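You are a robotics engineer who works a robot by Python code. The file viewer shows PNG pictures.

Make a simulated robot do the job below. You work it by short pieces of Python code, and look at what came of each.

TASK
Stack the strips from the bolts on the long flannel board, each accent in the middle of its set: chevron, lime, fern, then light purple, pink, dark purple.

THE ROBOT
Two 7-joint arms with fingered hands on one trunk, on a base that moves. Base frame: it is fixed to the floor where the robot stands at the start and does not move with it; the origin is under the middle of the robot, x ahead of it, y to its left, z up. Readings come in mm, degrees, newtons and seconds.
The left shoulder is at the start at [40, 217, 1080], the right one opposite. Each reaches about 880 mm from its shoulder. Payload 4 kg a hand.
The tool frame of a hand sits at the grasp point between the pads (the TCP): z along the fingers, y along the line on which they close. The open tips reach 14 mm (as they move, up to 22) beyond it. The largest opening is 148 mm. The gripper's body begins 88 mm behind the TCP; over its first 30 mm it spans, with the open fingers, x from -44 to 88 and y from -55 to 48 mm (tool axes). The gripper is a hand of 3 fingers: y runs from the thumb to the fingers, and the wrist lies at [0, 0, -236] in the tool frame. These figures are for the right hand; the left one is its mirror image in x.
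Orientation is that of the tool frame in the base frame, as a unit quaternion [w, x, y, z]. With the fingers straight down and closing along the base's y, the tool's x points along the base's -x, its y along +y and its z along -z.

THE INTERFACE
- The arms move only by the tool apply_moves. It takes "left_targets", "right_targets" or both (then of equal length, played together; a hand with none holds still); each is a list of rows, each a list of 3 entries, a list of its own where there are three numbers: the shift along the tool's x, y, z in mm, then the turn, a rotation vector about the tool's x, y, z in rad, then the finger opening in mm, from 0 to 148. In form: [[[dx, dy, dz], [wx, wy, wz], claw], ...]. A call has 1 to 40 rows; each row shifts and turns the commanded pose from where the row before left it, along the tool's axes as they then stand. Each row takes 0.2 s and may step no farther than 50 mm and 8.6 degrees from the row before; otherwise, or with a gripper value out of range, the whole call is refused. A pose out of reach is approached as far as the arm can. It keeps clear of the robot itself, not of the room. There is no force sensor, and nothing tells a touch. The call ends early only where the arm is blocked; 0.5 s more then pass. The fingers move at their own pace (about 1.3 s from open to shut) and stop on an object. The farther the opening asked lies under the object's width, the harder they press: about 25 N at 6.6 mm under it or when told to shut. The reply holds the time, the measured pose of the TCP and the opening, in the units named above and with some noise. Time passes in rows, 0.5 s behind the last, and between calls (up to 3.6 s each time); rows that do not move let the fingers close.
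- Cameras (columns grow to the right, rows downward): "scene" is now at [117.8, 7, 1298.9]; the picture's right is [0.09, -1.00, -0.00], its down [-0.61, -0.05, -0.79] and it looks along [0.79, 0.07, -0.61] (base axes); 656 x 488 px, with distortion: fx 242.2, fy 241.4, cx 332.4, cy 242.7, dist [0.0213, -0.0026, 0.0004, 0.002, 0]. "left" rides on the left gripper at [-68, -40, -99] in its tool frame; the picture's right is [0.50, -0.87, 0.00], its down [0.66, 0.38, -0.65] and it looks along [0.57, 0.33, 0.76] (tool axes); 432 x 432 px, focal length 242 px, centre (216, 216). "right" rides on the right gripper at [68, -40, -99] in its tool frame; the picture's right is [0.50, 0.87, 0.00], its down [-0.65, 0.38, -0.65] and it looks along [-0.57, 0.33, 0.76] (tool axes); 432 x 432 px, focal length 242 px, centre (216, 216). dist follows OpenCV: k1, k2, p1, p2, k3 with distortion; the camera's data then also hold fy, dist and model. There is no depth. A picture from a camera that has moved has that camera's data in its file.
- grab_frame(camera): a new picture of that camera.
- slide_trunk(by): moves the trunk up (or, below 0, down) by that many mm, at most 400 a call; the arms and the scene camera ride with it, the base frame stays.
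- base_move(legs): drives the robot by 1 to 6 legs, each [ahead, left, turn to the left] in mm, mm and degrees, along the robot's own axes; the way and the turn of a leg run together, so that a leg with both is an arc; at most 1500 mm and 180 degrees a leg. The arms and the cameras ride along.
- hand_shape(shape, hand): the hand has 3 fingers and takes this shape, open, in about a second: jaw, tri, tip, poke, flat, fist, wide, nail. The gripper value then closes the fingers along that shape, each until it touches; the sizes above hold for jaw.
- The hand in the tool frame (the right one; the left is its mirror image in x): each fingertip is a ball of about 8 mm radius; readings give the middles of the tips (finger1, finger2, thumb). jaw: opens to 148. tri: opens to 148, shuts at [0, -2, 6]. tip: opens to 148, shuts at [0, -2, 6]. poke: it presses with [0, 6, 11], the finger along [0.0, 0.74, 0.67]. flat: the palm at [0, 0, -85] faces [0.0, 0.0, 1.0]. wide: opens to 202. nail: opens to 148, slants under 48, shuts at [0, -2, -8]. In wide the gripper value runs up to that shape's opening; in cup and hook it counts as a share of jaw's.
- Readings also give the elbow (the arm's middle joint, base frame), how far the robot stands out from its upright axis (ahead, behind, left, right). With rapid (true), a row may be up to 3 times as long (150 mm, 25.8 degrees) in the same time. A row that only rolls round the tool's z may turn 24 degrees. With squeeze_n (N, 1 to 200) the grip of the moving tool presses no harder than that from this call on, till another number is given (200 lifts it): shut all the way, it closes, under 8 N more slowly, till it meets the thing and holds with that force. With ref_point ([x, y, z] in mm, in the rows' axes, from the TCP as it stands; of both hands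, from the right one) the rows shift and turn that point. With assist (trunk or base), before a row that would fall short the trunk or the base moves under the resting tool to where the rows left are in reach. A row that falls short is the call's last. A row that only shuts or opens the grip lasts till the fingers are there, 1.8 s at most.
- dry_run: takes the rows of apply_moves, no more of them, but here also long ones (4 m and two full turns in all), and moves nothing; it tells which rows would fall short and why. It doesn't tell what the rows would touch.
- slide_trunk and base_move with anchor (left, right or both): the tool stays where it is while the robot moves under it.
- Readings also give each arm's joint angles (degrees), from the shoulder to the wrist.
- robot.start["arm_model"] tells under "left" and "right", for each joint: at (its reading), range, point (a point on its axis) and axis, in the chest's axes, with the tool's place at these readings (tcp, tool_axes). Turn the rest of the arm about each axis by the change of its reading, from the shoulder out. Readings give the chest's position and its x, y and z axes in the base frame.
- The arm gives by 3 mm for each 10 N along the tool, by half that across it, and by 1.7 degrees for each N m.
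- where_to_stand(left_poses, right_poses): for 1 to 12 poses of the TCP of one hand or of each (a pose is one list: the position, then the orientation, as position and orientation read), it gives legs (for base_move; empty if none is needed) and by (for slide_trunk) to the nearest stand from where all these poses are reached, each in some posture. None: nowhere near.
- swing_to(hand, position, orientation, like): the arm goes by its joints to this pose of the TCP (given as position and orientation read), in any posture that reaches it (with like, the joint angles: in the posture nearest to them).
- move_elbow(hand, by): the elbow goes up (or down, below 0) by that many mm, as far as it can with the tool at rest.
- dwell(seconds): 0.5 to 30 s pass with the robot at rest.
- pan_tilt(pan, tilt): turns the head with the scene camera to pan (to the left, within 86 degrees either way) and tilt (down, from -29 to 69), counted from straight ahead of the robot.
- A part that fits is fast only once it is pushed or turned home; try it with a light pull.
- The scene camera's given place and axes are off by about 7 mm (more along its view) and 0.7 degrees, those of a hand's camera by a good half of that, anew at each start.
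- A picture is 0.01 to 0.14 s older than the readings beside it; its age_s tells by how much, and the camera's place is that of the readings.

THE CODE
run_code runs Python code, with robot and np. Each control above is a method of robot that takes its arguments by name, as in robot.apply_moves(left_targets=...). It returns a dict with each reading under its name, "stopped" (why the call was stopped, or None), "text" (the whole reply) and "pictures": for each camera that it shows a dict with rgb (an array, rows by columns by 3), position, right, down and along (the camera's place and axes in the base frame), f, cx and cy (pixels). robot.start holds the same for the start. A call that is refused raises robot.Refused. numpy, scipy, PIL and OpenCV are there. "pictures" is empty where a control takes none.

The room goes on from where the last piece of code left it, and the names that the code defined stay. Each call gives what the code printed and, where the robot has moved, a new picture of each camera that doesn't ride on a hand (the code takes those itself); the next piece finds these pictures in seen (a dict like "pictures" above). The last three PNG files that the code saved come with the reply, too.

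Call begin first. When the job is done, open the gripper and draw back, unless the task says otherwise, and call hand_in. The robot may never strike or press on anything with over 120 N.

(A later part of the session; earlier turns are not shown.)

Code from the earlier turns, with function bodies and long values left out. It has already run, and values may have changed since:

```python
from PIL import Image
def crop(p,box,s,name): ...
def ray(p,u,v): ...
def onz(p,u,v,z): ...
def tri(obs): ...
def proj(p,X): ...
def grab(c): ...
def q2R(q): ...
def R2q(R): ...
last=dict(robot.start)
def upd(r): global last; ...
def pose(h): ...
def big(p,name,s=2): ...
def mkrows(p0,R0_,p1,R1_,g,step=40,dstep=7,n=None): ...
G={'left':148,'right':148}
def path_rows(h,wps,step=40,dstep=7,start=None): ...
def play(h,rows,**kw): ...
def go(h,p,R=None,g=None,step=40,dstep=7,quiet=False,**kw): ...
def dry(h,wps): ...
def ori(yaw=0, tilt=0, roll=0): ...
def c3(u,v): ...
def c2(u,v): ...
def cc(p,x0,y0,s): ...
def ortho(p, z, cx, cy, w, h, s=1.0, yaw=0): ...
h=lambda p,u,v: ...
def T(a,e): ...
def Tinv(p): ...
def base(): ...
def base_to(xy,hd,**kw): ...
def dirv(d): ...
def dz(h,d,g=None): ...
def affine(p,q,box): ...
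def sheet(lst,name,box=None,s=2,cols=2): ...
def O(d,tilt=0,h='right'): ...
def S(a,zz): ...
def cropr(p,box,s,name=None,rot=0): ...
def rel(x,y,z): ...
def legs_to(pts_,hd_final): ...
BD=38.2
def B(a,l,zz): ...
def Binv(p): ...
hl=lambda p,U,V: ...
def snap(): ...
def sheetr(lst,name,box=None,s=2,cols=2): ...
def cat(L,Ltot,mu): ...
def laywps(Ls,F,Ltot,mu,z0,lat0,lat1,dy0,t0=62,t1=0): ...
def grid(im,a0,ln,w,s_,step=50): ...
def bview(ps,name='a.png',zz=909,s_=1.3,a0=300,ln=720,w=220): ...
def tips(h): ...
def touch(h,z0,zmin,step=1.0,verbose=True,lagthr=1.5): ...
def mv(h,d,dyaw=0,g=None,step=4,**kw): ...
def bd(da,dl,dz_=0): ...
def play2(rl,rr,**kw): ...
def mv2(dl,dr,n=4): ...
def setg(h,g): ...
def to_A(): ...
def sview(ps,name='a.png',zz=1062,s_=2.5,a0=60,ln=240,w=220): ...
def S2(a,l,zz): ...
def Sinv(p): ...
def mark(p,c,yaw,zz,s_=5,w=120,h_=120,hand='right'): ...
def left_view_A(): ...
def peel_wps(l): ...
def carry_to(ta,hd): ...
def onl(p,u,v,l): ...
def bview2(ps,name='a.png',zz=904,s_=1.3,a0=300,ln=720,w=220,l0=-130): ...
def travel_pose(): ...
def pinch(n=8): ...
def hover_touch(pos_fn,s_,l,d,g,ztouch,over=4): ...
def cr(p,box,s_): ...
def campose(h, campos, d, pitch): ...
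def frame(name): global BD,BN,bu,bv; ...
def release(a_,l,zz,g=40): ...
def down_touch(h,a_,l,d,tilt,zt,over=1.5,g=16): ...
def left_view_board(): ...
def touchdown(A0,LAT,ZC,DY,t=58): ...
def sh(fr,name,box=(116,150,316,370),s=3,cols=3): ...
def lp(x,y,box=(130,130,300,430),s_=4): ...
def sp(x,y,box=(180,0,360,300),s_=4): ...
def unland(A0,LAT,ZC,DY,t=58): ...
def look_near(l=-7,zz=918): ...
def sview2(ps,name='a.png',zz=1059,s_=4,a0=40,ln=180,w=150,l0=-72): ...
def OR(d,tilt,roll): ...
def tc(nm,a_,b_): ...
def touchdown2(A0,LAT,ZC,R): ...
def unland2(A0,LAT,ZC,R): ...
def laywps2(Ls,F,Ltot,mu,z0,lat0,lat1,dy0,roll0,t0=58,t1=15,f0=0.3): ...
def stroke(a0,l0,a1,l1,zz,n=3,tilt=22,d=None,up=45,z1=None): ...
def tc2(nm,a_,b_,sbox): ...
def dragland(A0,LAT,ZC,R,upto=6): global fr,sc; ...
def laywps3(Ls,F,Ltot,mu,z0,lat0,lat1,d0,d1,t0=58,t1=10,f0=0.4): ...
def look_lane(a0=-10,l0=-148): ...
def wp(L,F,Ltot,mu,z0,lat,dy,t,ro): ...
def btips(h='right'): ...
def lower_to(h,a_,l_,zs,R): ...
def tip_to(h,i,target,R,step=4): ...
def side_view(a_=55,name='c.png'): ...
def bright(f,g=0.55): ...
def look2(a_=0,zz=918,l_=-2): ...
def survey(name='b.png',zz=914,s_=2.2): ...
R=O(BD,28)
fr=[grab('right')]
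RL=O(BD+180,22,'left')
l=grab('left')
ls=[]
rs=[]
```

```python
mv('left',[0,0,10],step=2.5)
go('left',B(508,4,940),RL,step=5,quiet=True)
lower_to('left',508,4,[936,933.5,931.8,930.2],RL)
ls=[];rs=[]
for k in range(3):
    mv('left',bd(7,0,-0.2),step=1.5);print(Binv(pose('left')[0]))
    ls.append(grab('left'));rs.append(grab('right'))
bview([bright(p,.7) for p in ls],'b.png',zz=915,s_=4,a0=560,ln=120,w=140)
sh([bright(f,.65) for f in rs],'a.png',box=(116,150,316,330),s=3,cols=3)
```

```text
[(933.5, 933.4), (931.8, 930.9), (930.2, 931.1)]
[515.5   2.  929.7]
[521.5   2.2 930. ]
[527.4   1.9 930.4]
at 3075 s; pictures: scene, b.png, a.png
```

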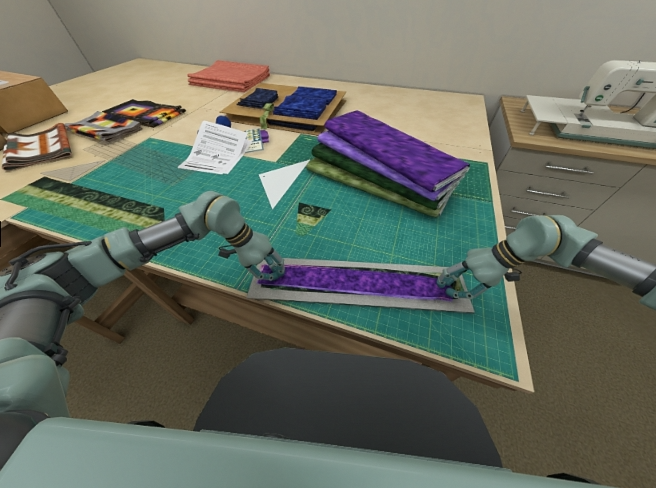

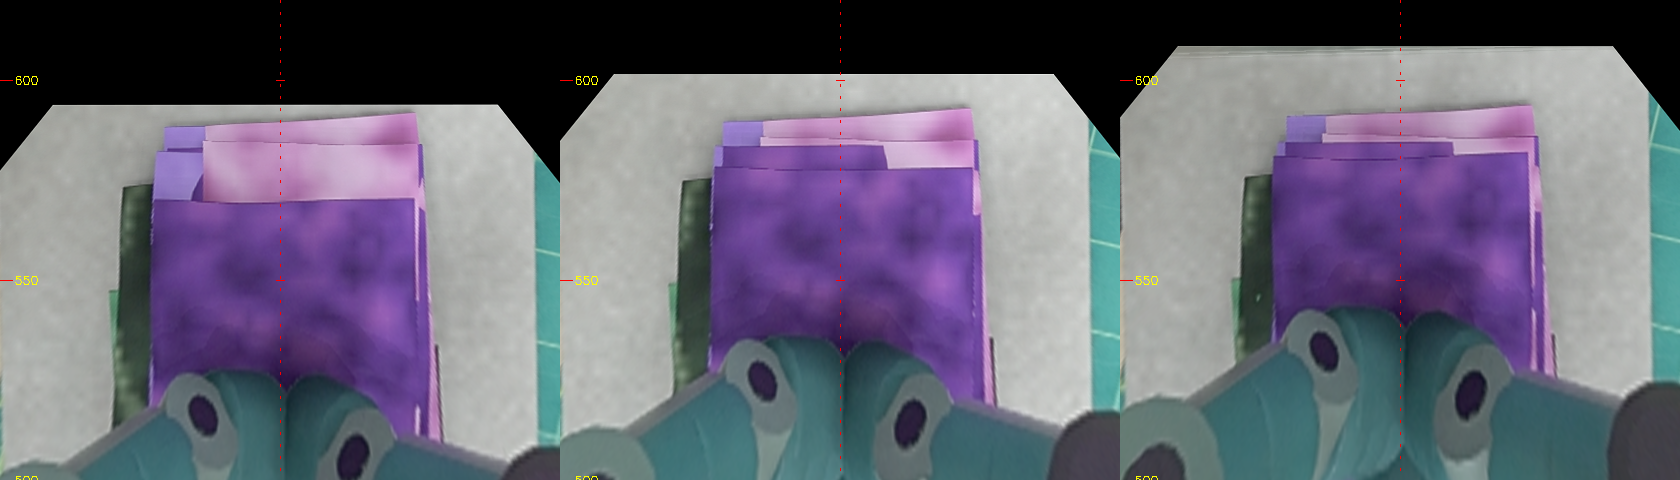

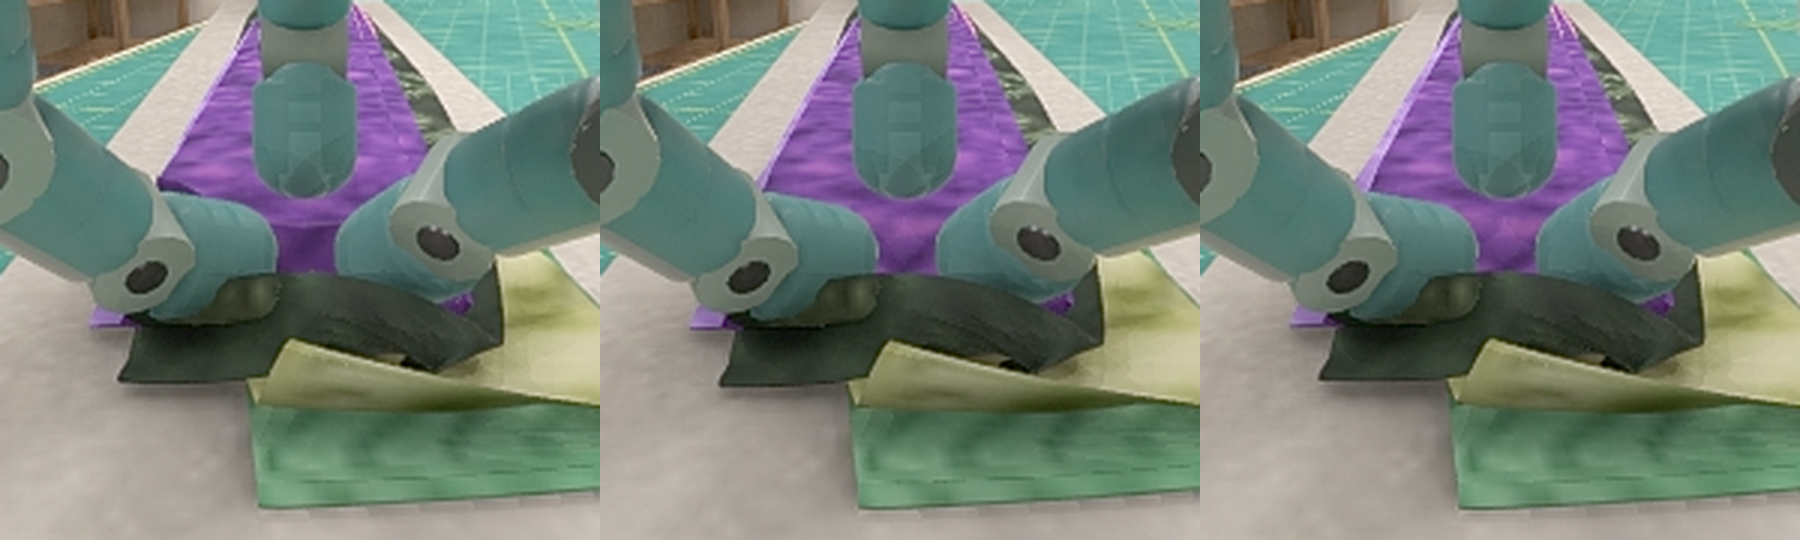

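```python
mv('right',[0,0,2],step=1.5)
setg('right',32);print(last['right_opening'],btips());c=grab('right')
mv('right',bd(2,0,32),step=3)
mv('left',[0,0,50],step=4)
a,b=look2(-5,zz=919,l_=8)
c=side_view()
```

```text
30.0 [array([ 50.1,  28.5, 922.5]), array([ 81.1,   8.4, 940. ]), array([ 50. , -10.7, 924. ])]
at 3094 s; pictures: scene, a.png, b.png, c.png
```

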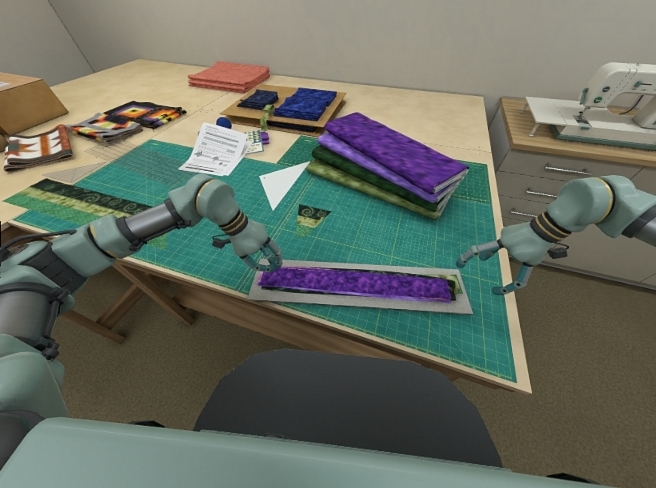

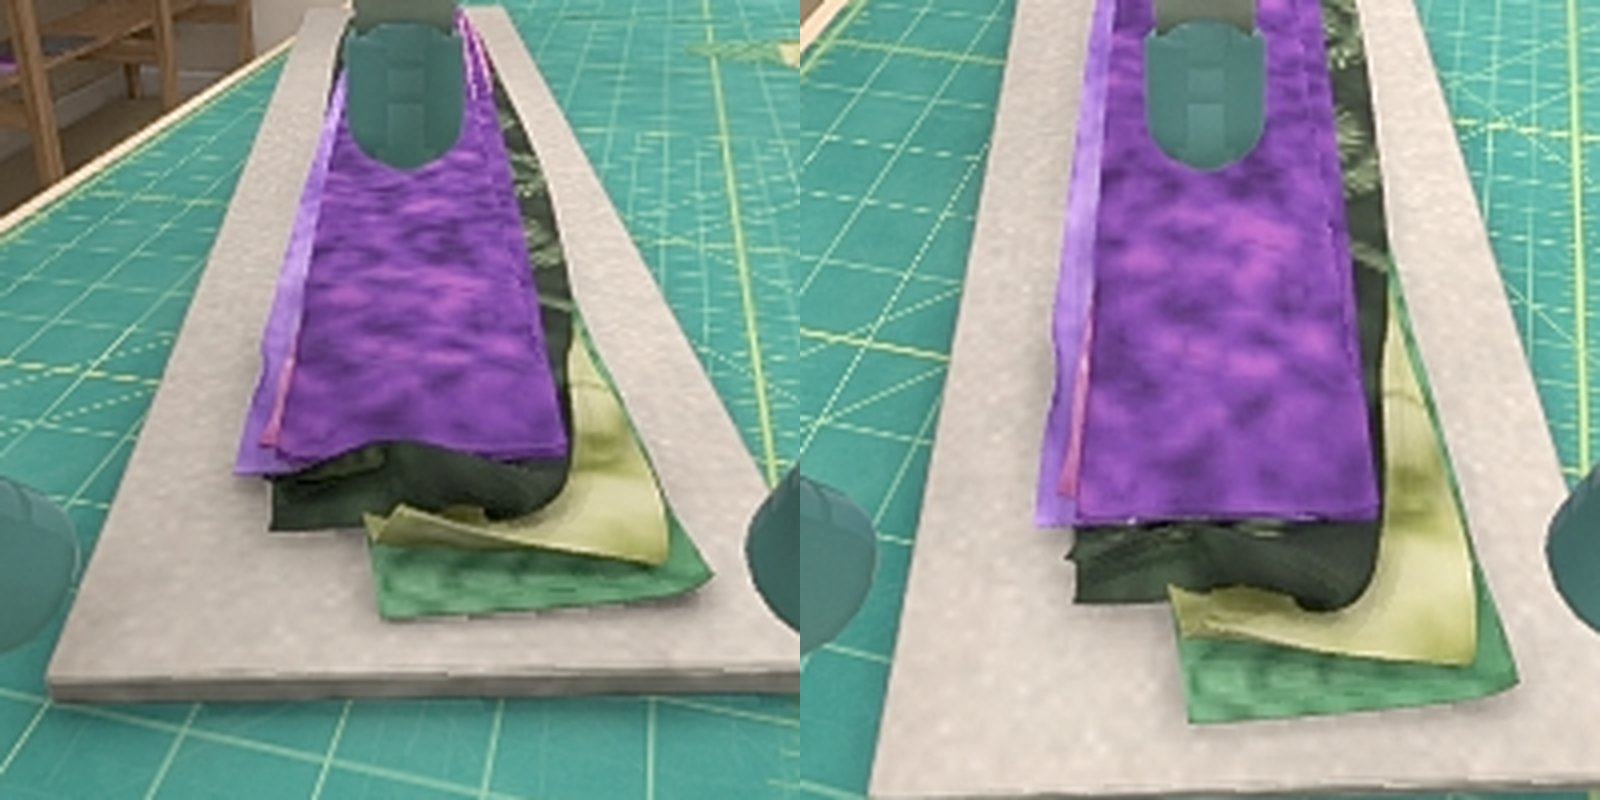

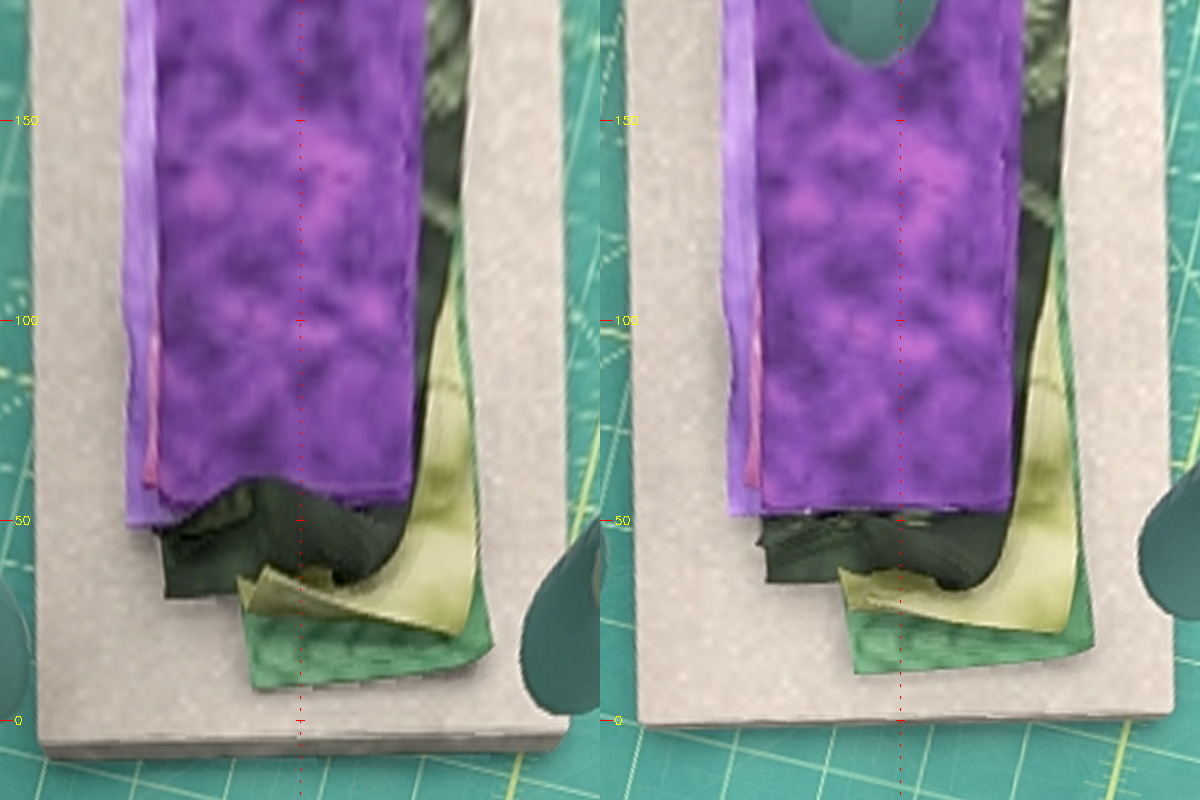

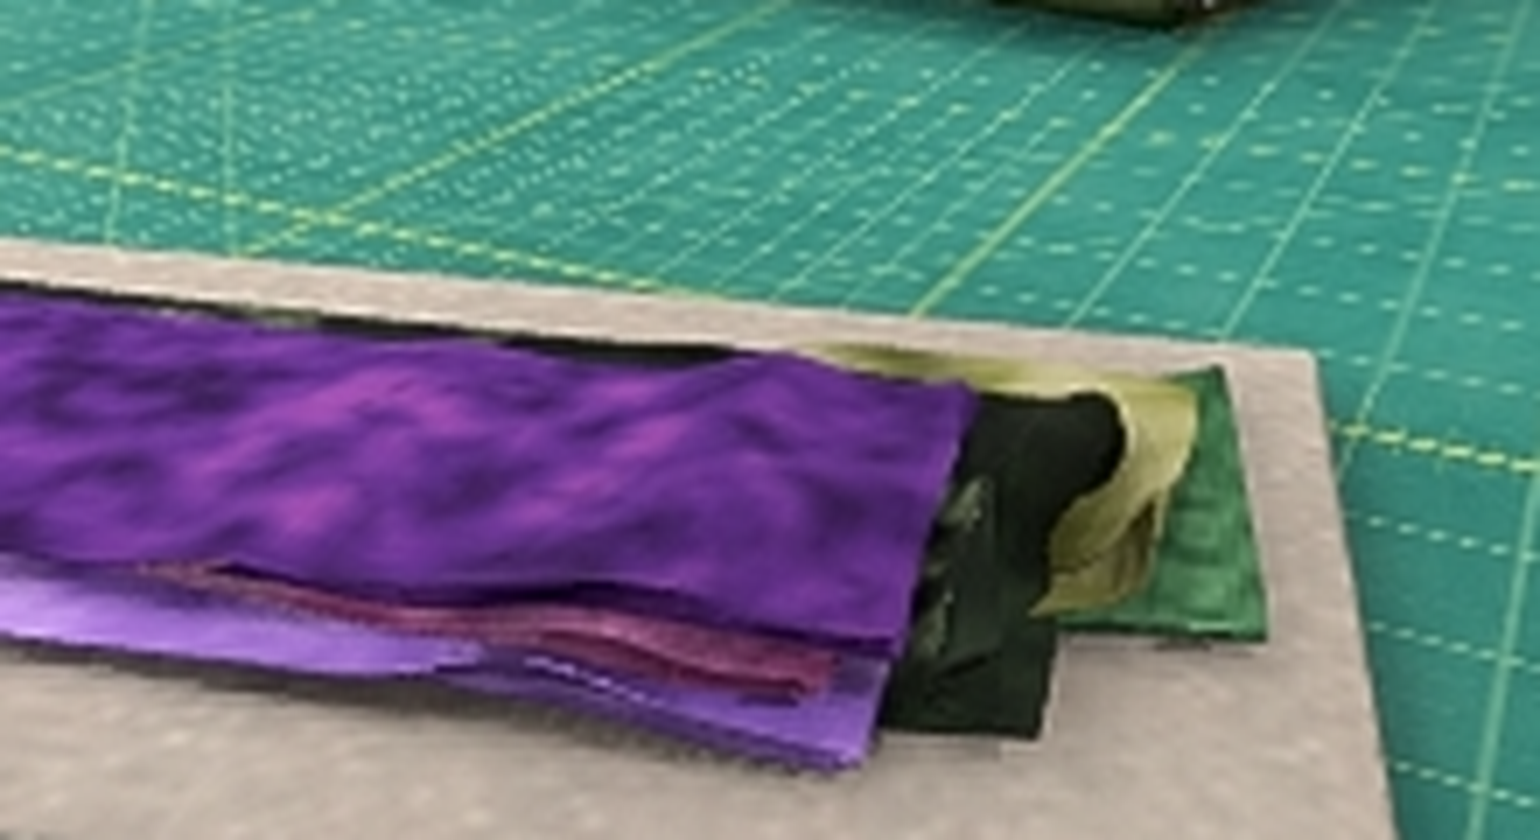

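```python
R=O(BD,24)
go('right',B(40,8,995),R,quiet=True)
play('right',[[[0,0,0],[0,0,0],0]],squeeze_n=15)
go('right',B(57,8,960),R,step=6,quiet=True)
fr=[]
for a_,l_,z_ in [(57,8,941),(48,8,938),(40,8,935),(33,8,933),(27,8,932),(22,8,932)]:
    go('right',B(a_,l_,z_),R,step=2,quiet=True);print(Binv(pose('right')[0]));fr.append(grab('right'))
sh([bright(f,.65) for f in fr],'c.png',box=(116,160,316,330),s=3,cols=3)
mv('right',bd(0,0,30),step=3)
a,b=look2(-12,zz=917,l_=4)
```

```text
[ 58.1   6.7 939.9]
[ 47.2  10.  939.1]
[ 39.4   7.5 933.8]
[ 33.3   6.4 933.8]
[ 26.6   8.4 931.5]
[ 22.2   7.1 930.3]
at 3115 s; pictures: scene, c.png, a.png, b.png
```

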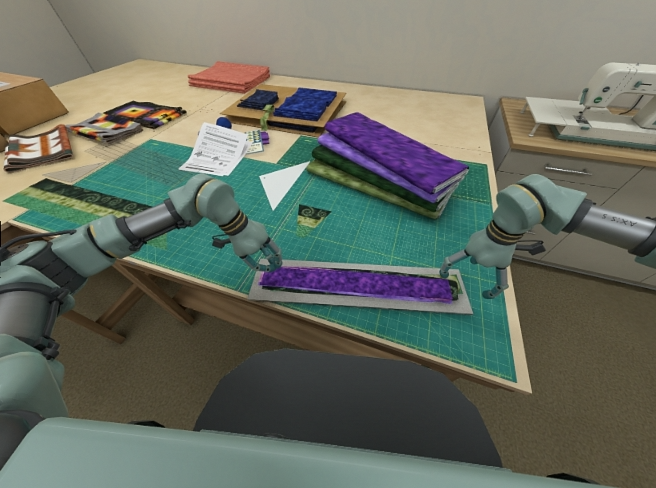

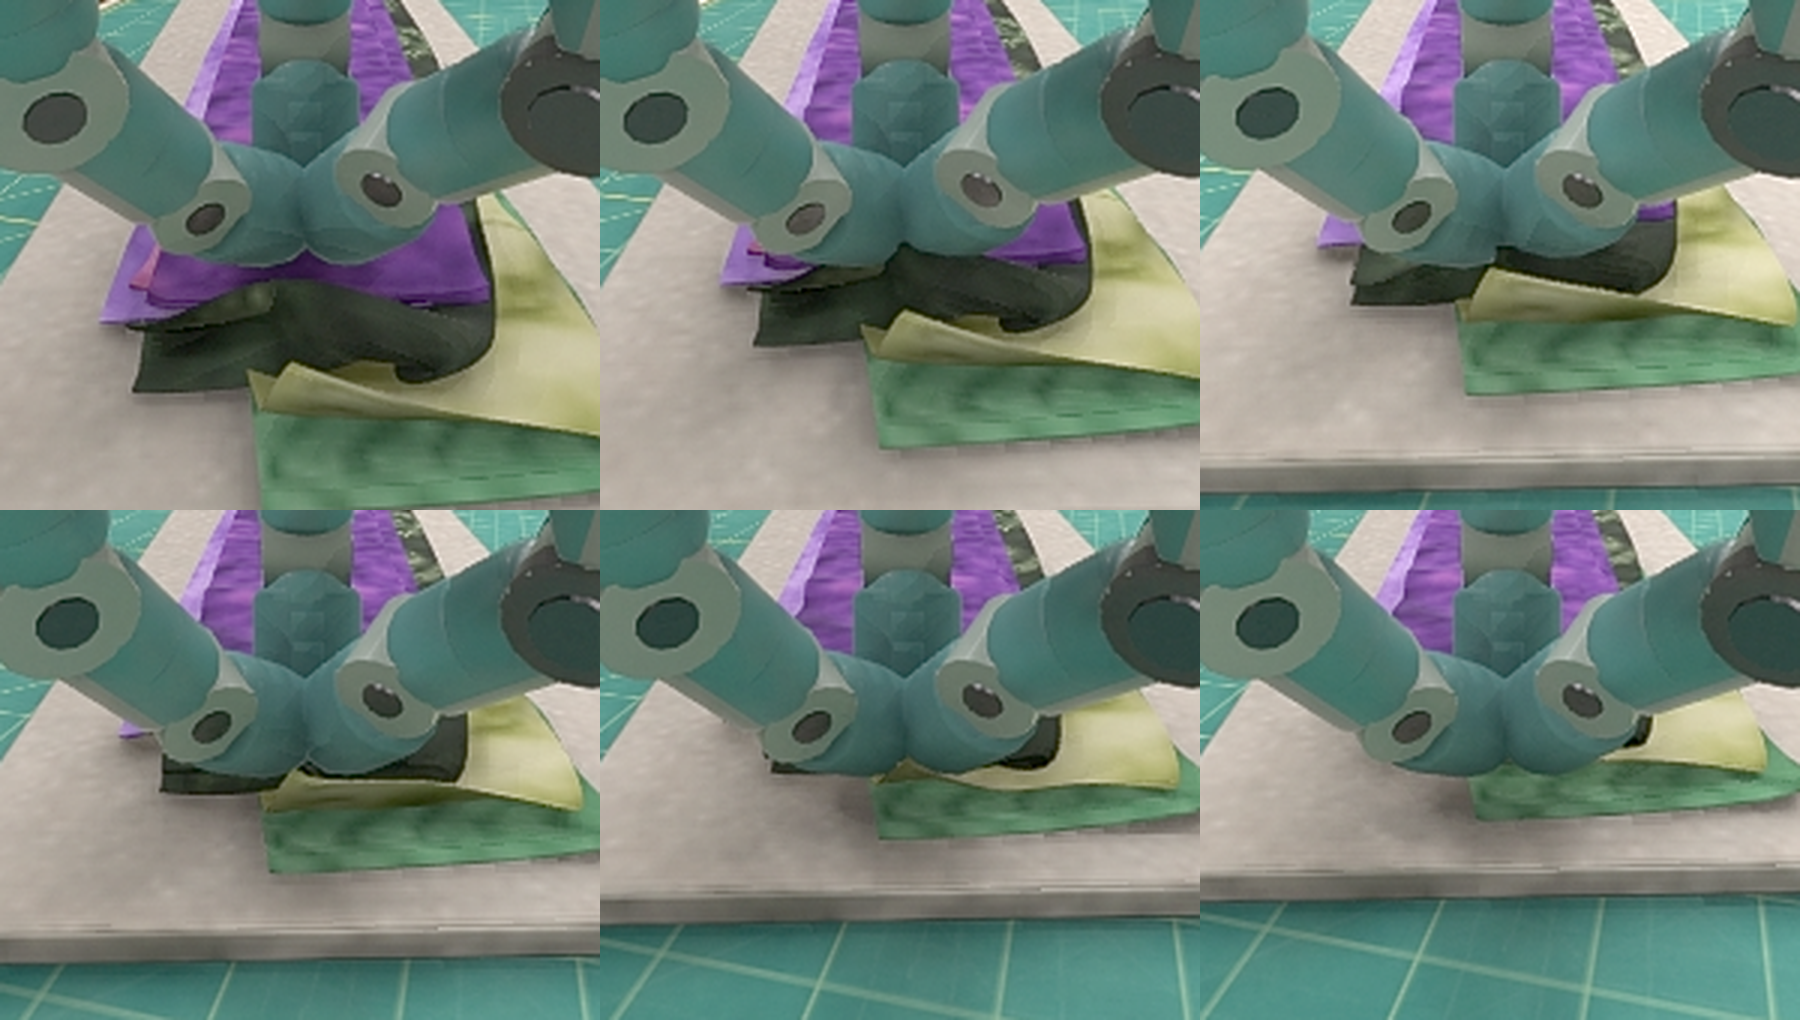

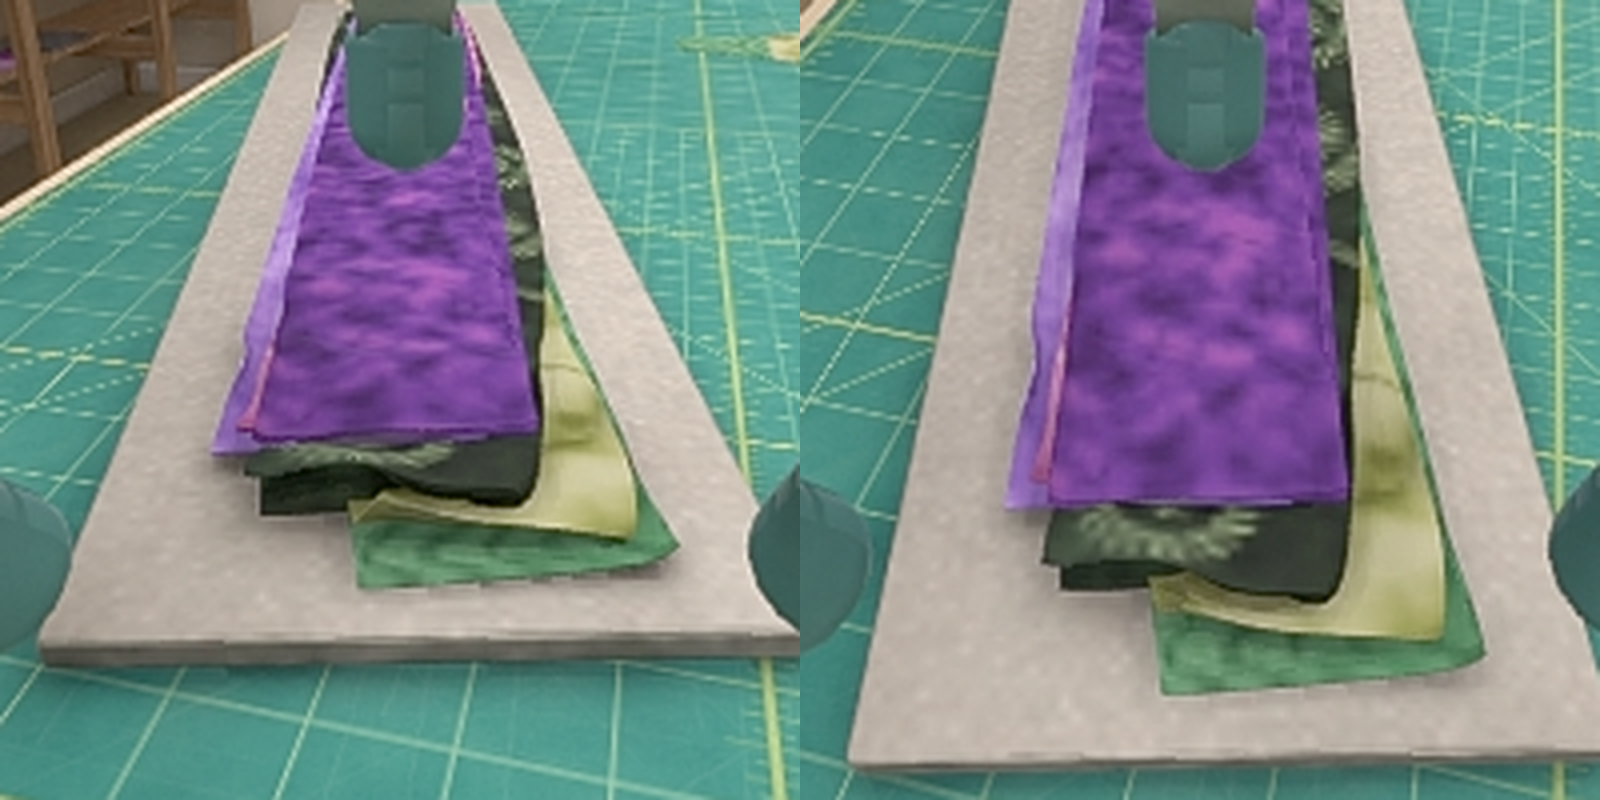

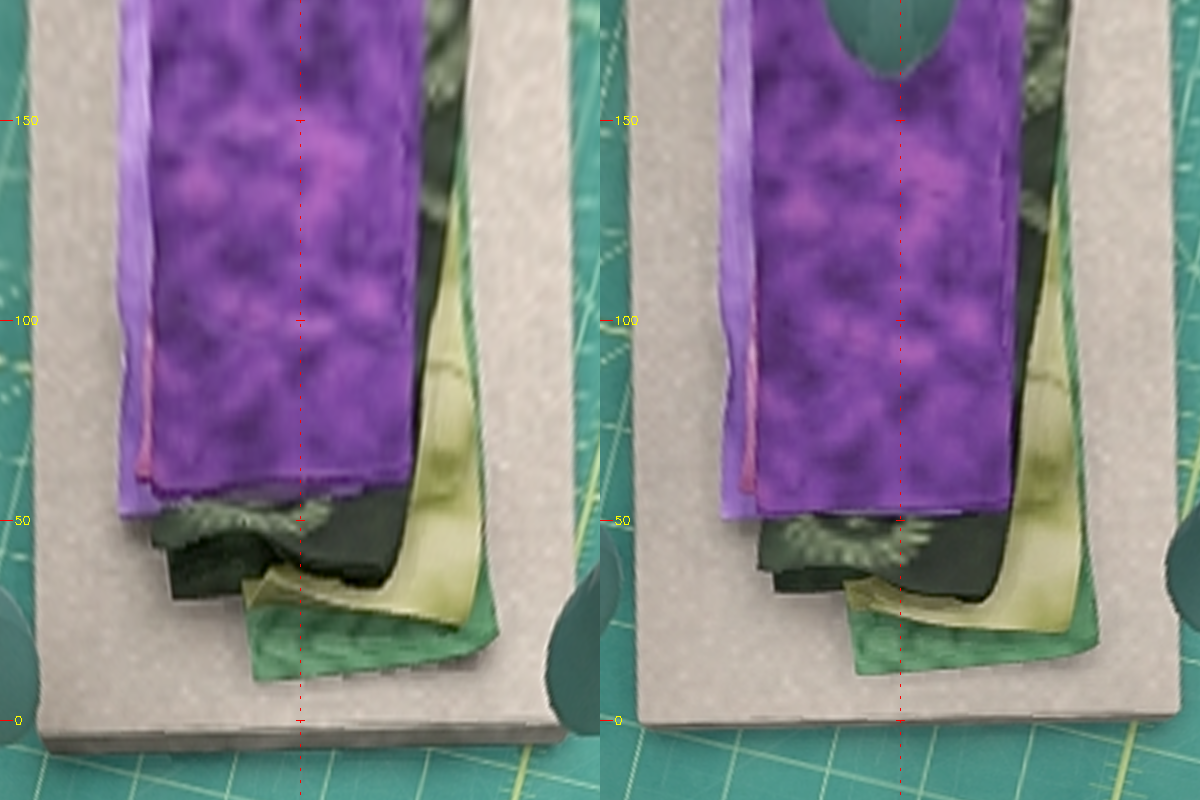

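```python
c=side_view()
go('right',B(-60,20,1100),O(BD,10),g=148,quiet=True)
go('left',B(560,10,1040),O(BD+180,10,'left'),quiet=True)
play('left',[[[0,0,0],[0,0,0],148]],squeeze_n=200)
ps=[]
for a_ in [560,400,260]:
    go('left',B(a_,0,1030),O(BD+180,-12,'left'),quiet=True);ps.append(grab('left'))
go('left',B(560,30,1100),O(BD+180,10,'left'),quiet=True)
go('left',B(780,40,1120),O(BD+187,10,'left'),quiet=True)
bview([bright(p,.75) for p in ps],'b.png',zz=916,s_=2.2,a0=320,ln=660,w=200)
s=grab('scene');crop(s,(220,230,490,330),6,'a.png')
```

```text
at 3135 s; pictures: scene, c.png, b.png, a.png
```

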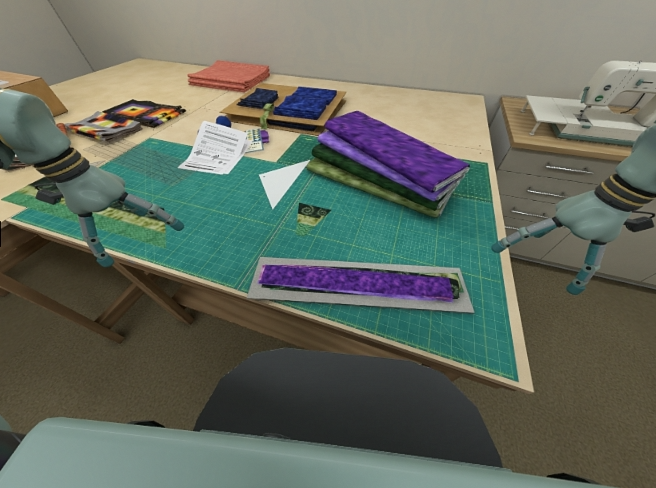

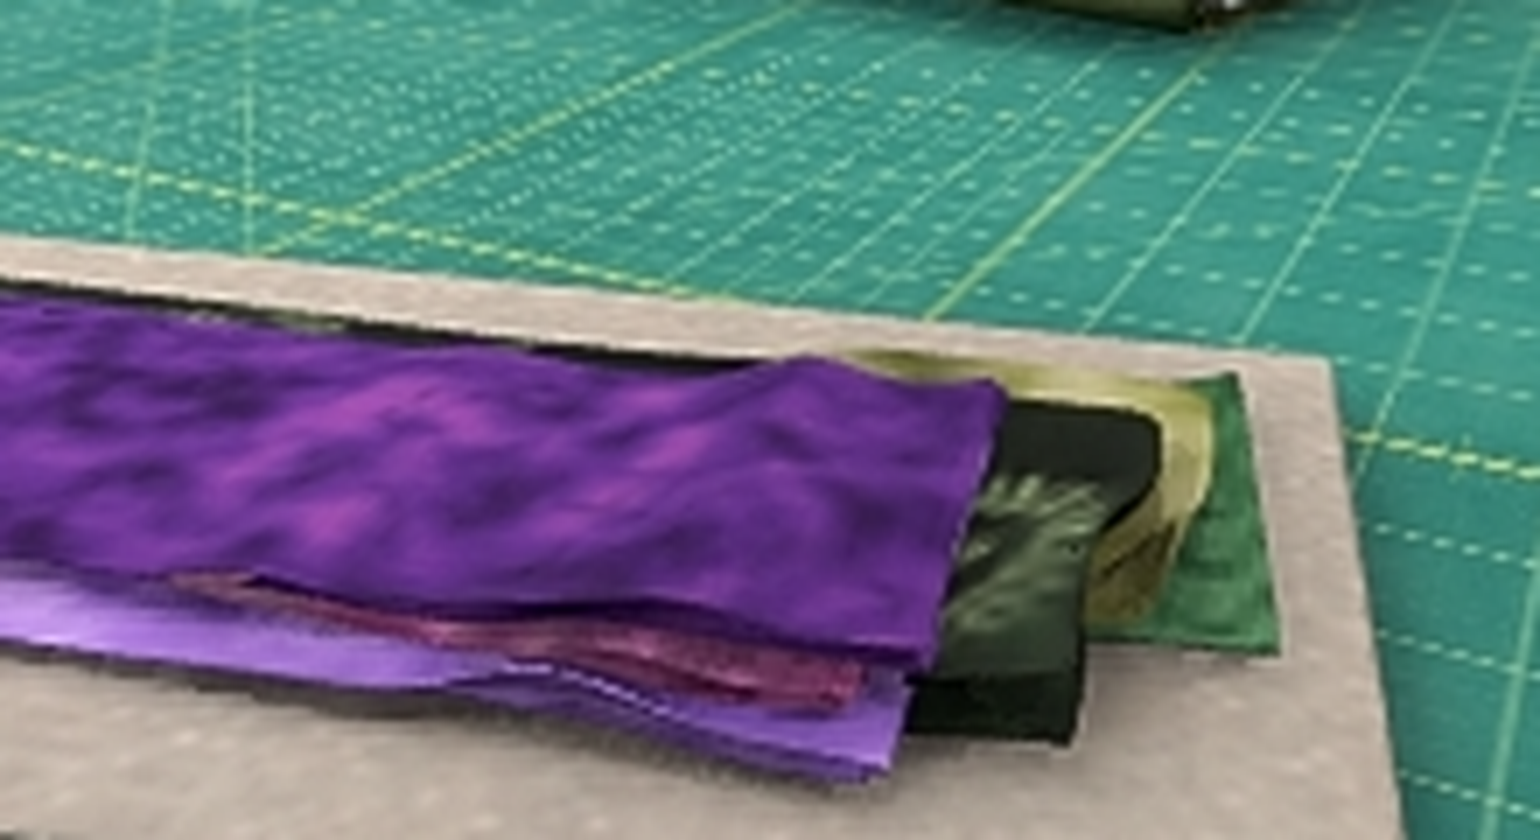

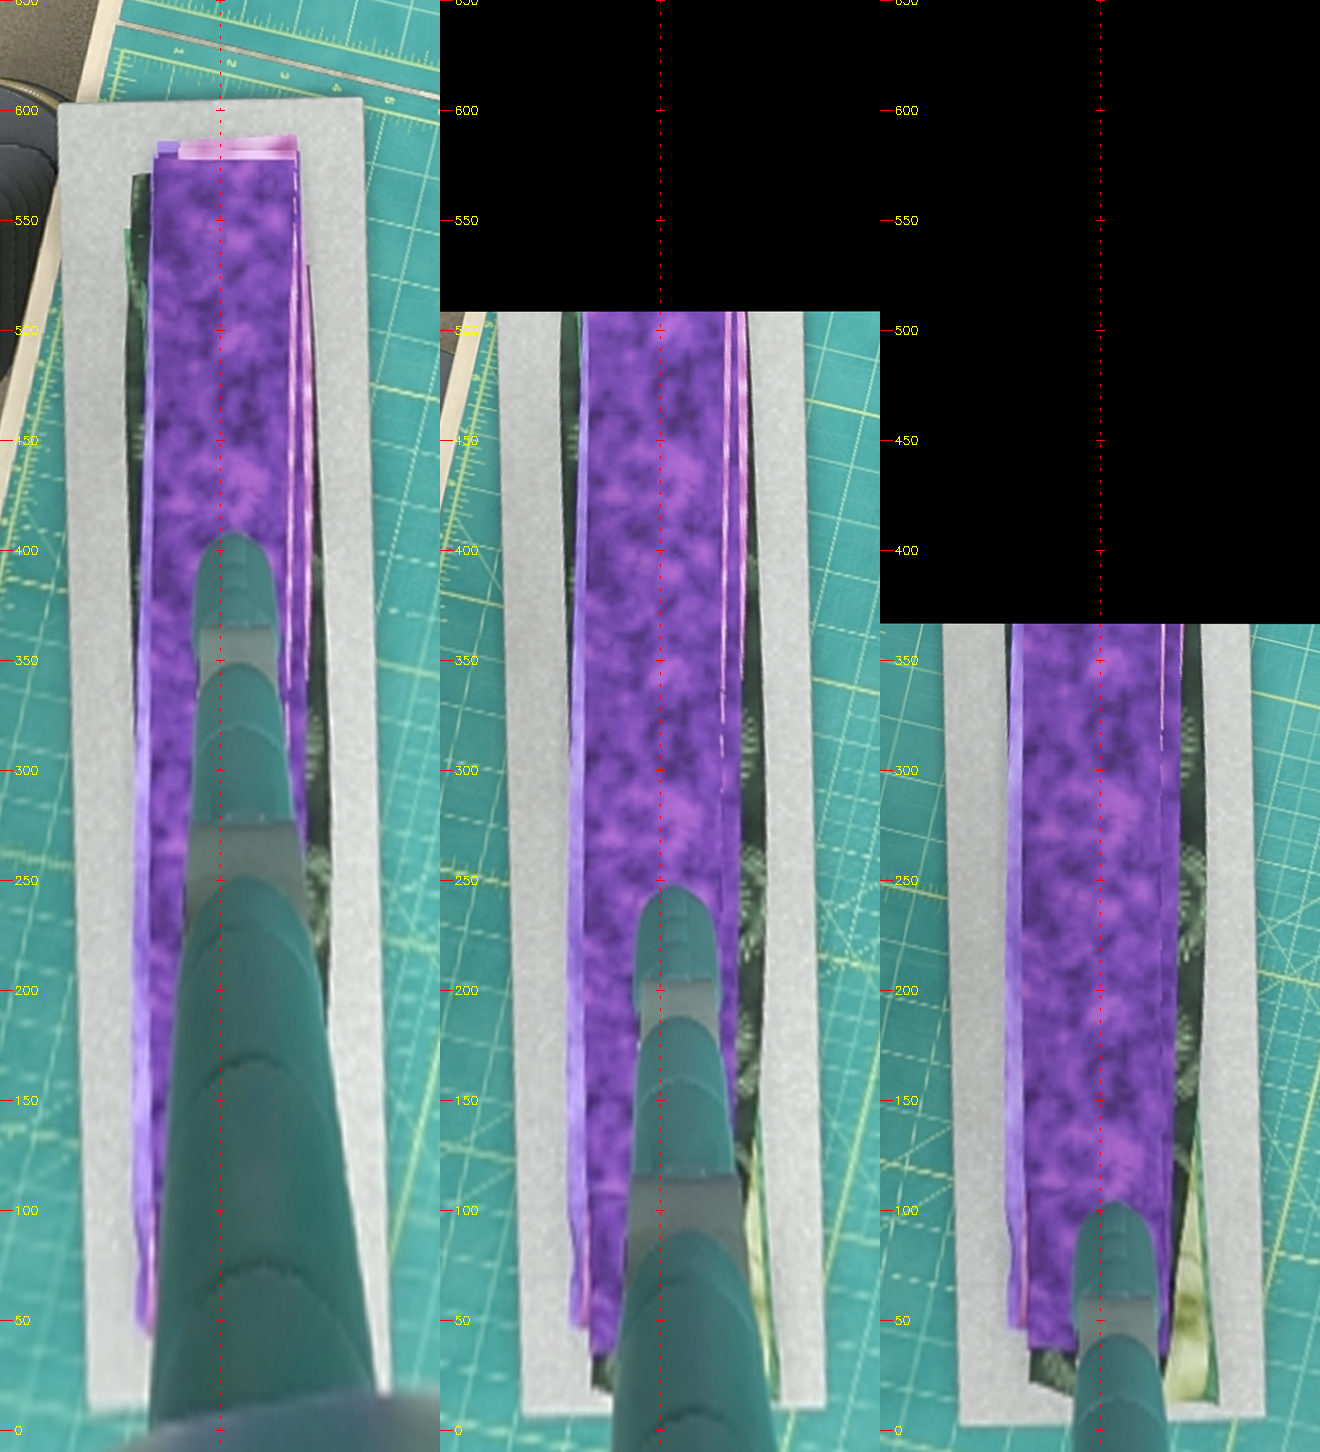

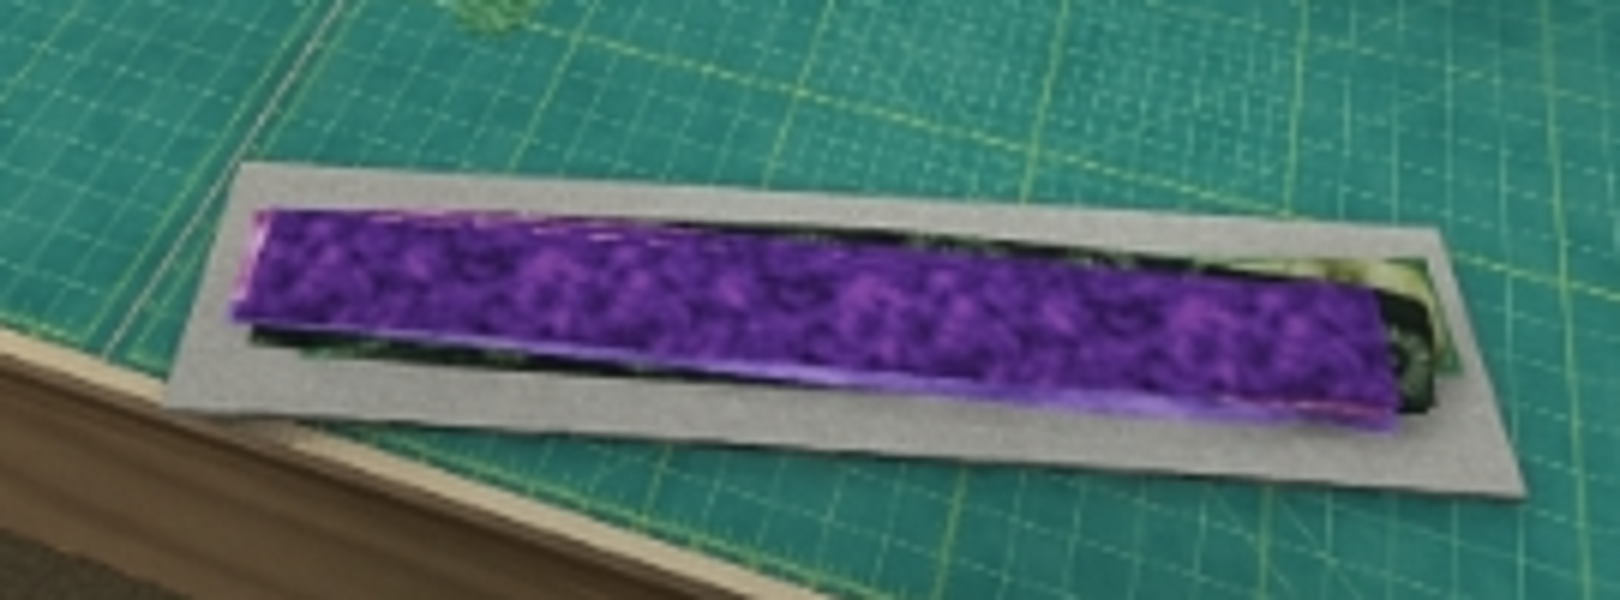

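```python
s0=grab('scene')
go('right',B(-90,50,1200),O(BD,10),g=148)
go('left',B(780,80,1210),O(BD+195,12,'left'),g=148)
upd(robot.dwell(seconds=6))
s1=grab('scene')
sheet([s0['rgb'],s1['rgb']],'a.png',box=(220,230,490,330),s=5,cols=1)
Image.fromarray(s1['rgb']).resize((1312,976),Image.LANCZOS).save('b.png')
print(last['left_opening'],last['right_opening'])
```

```text
right at [ 416.8  -51.8 1200.6] err [2.1 1.6 0.6] ang 0.6 open 147.6
left at [1079.9  506.4 1209.2] err [ 0.1 -1.8 -0.8] ang 0.1 open 147.4
147.4 147.6
at 3143 s; pictures: scene, a.png, b.png
```

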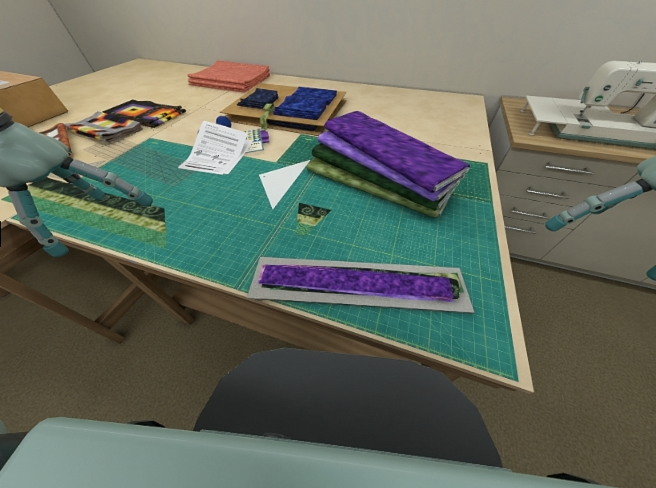

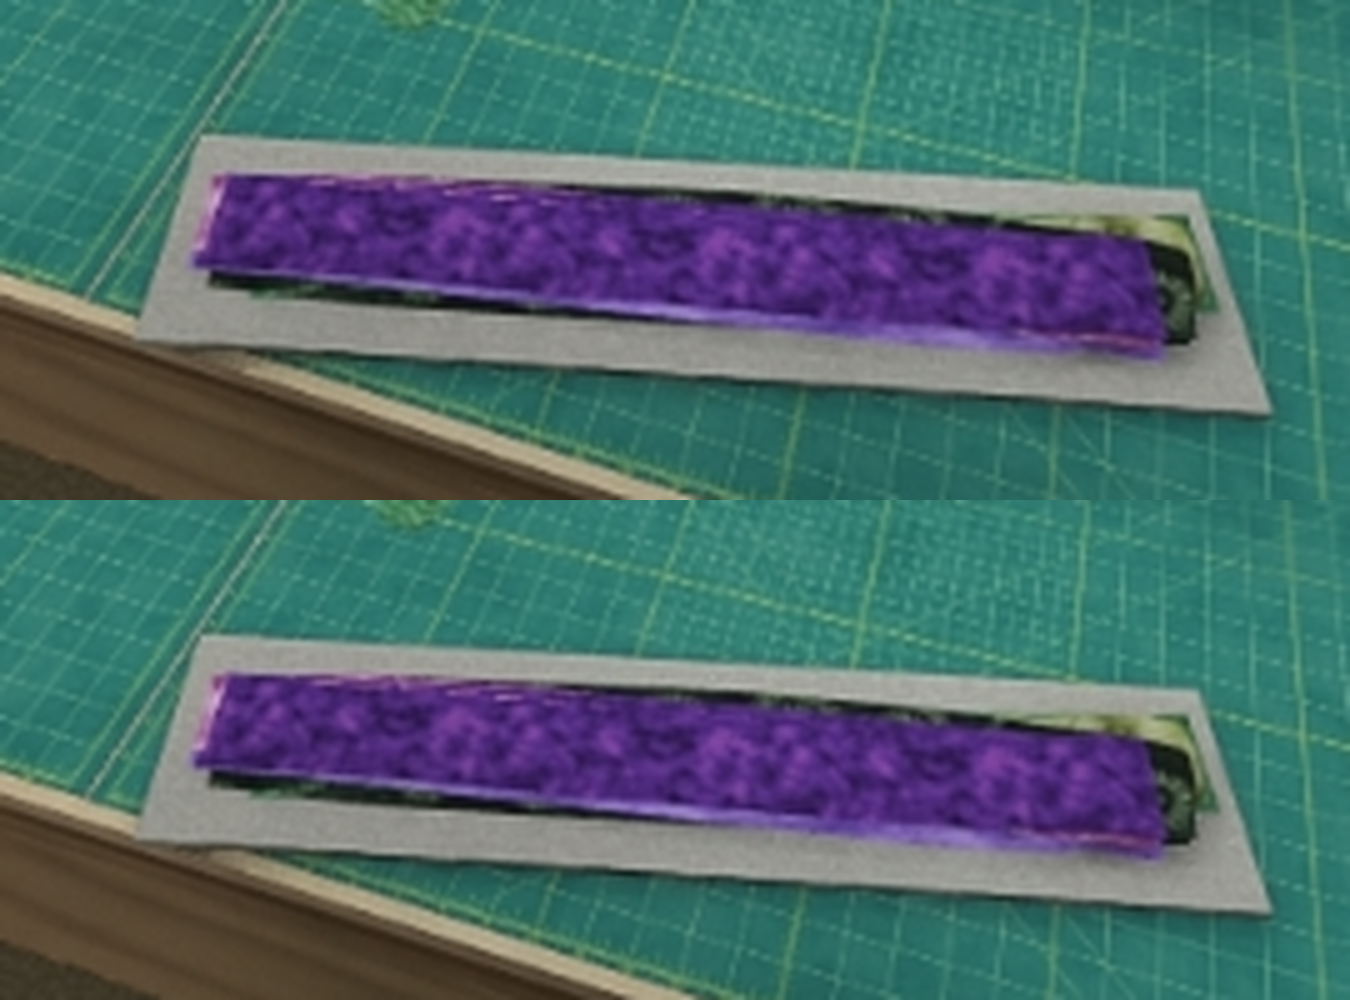

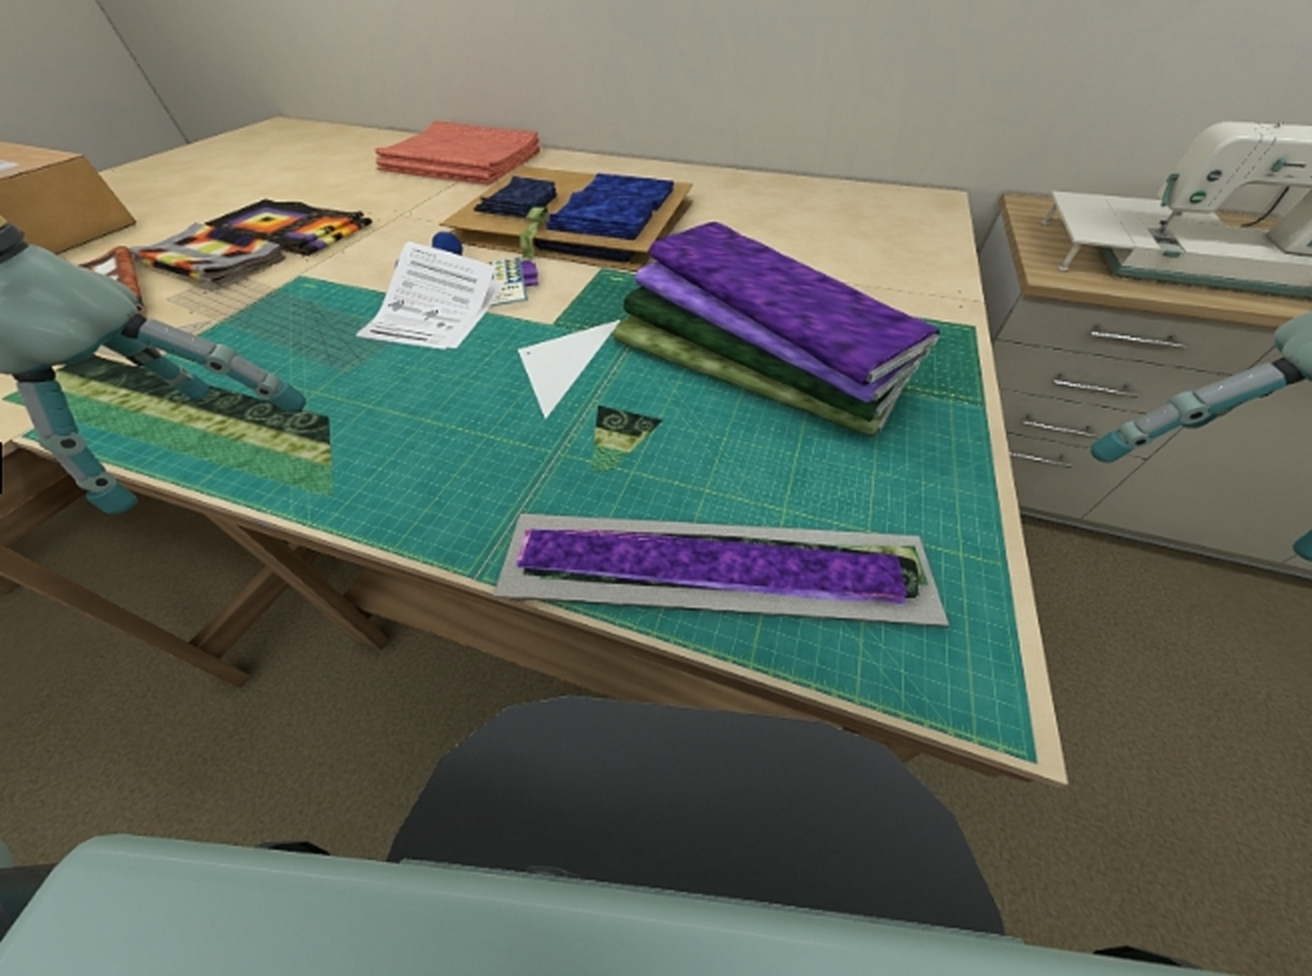

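Request:
hand_in()

```text
Handed in.
```

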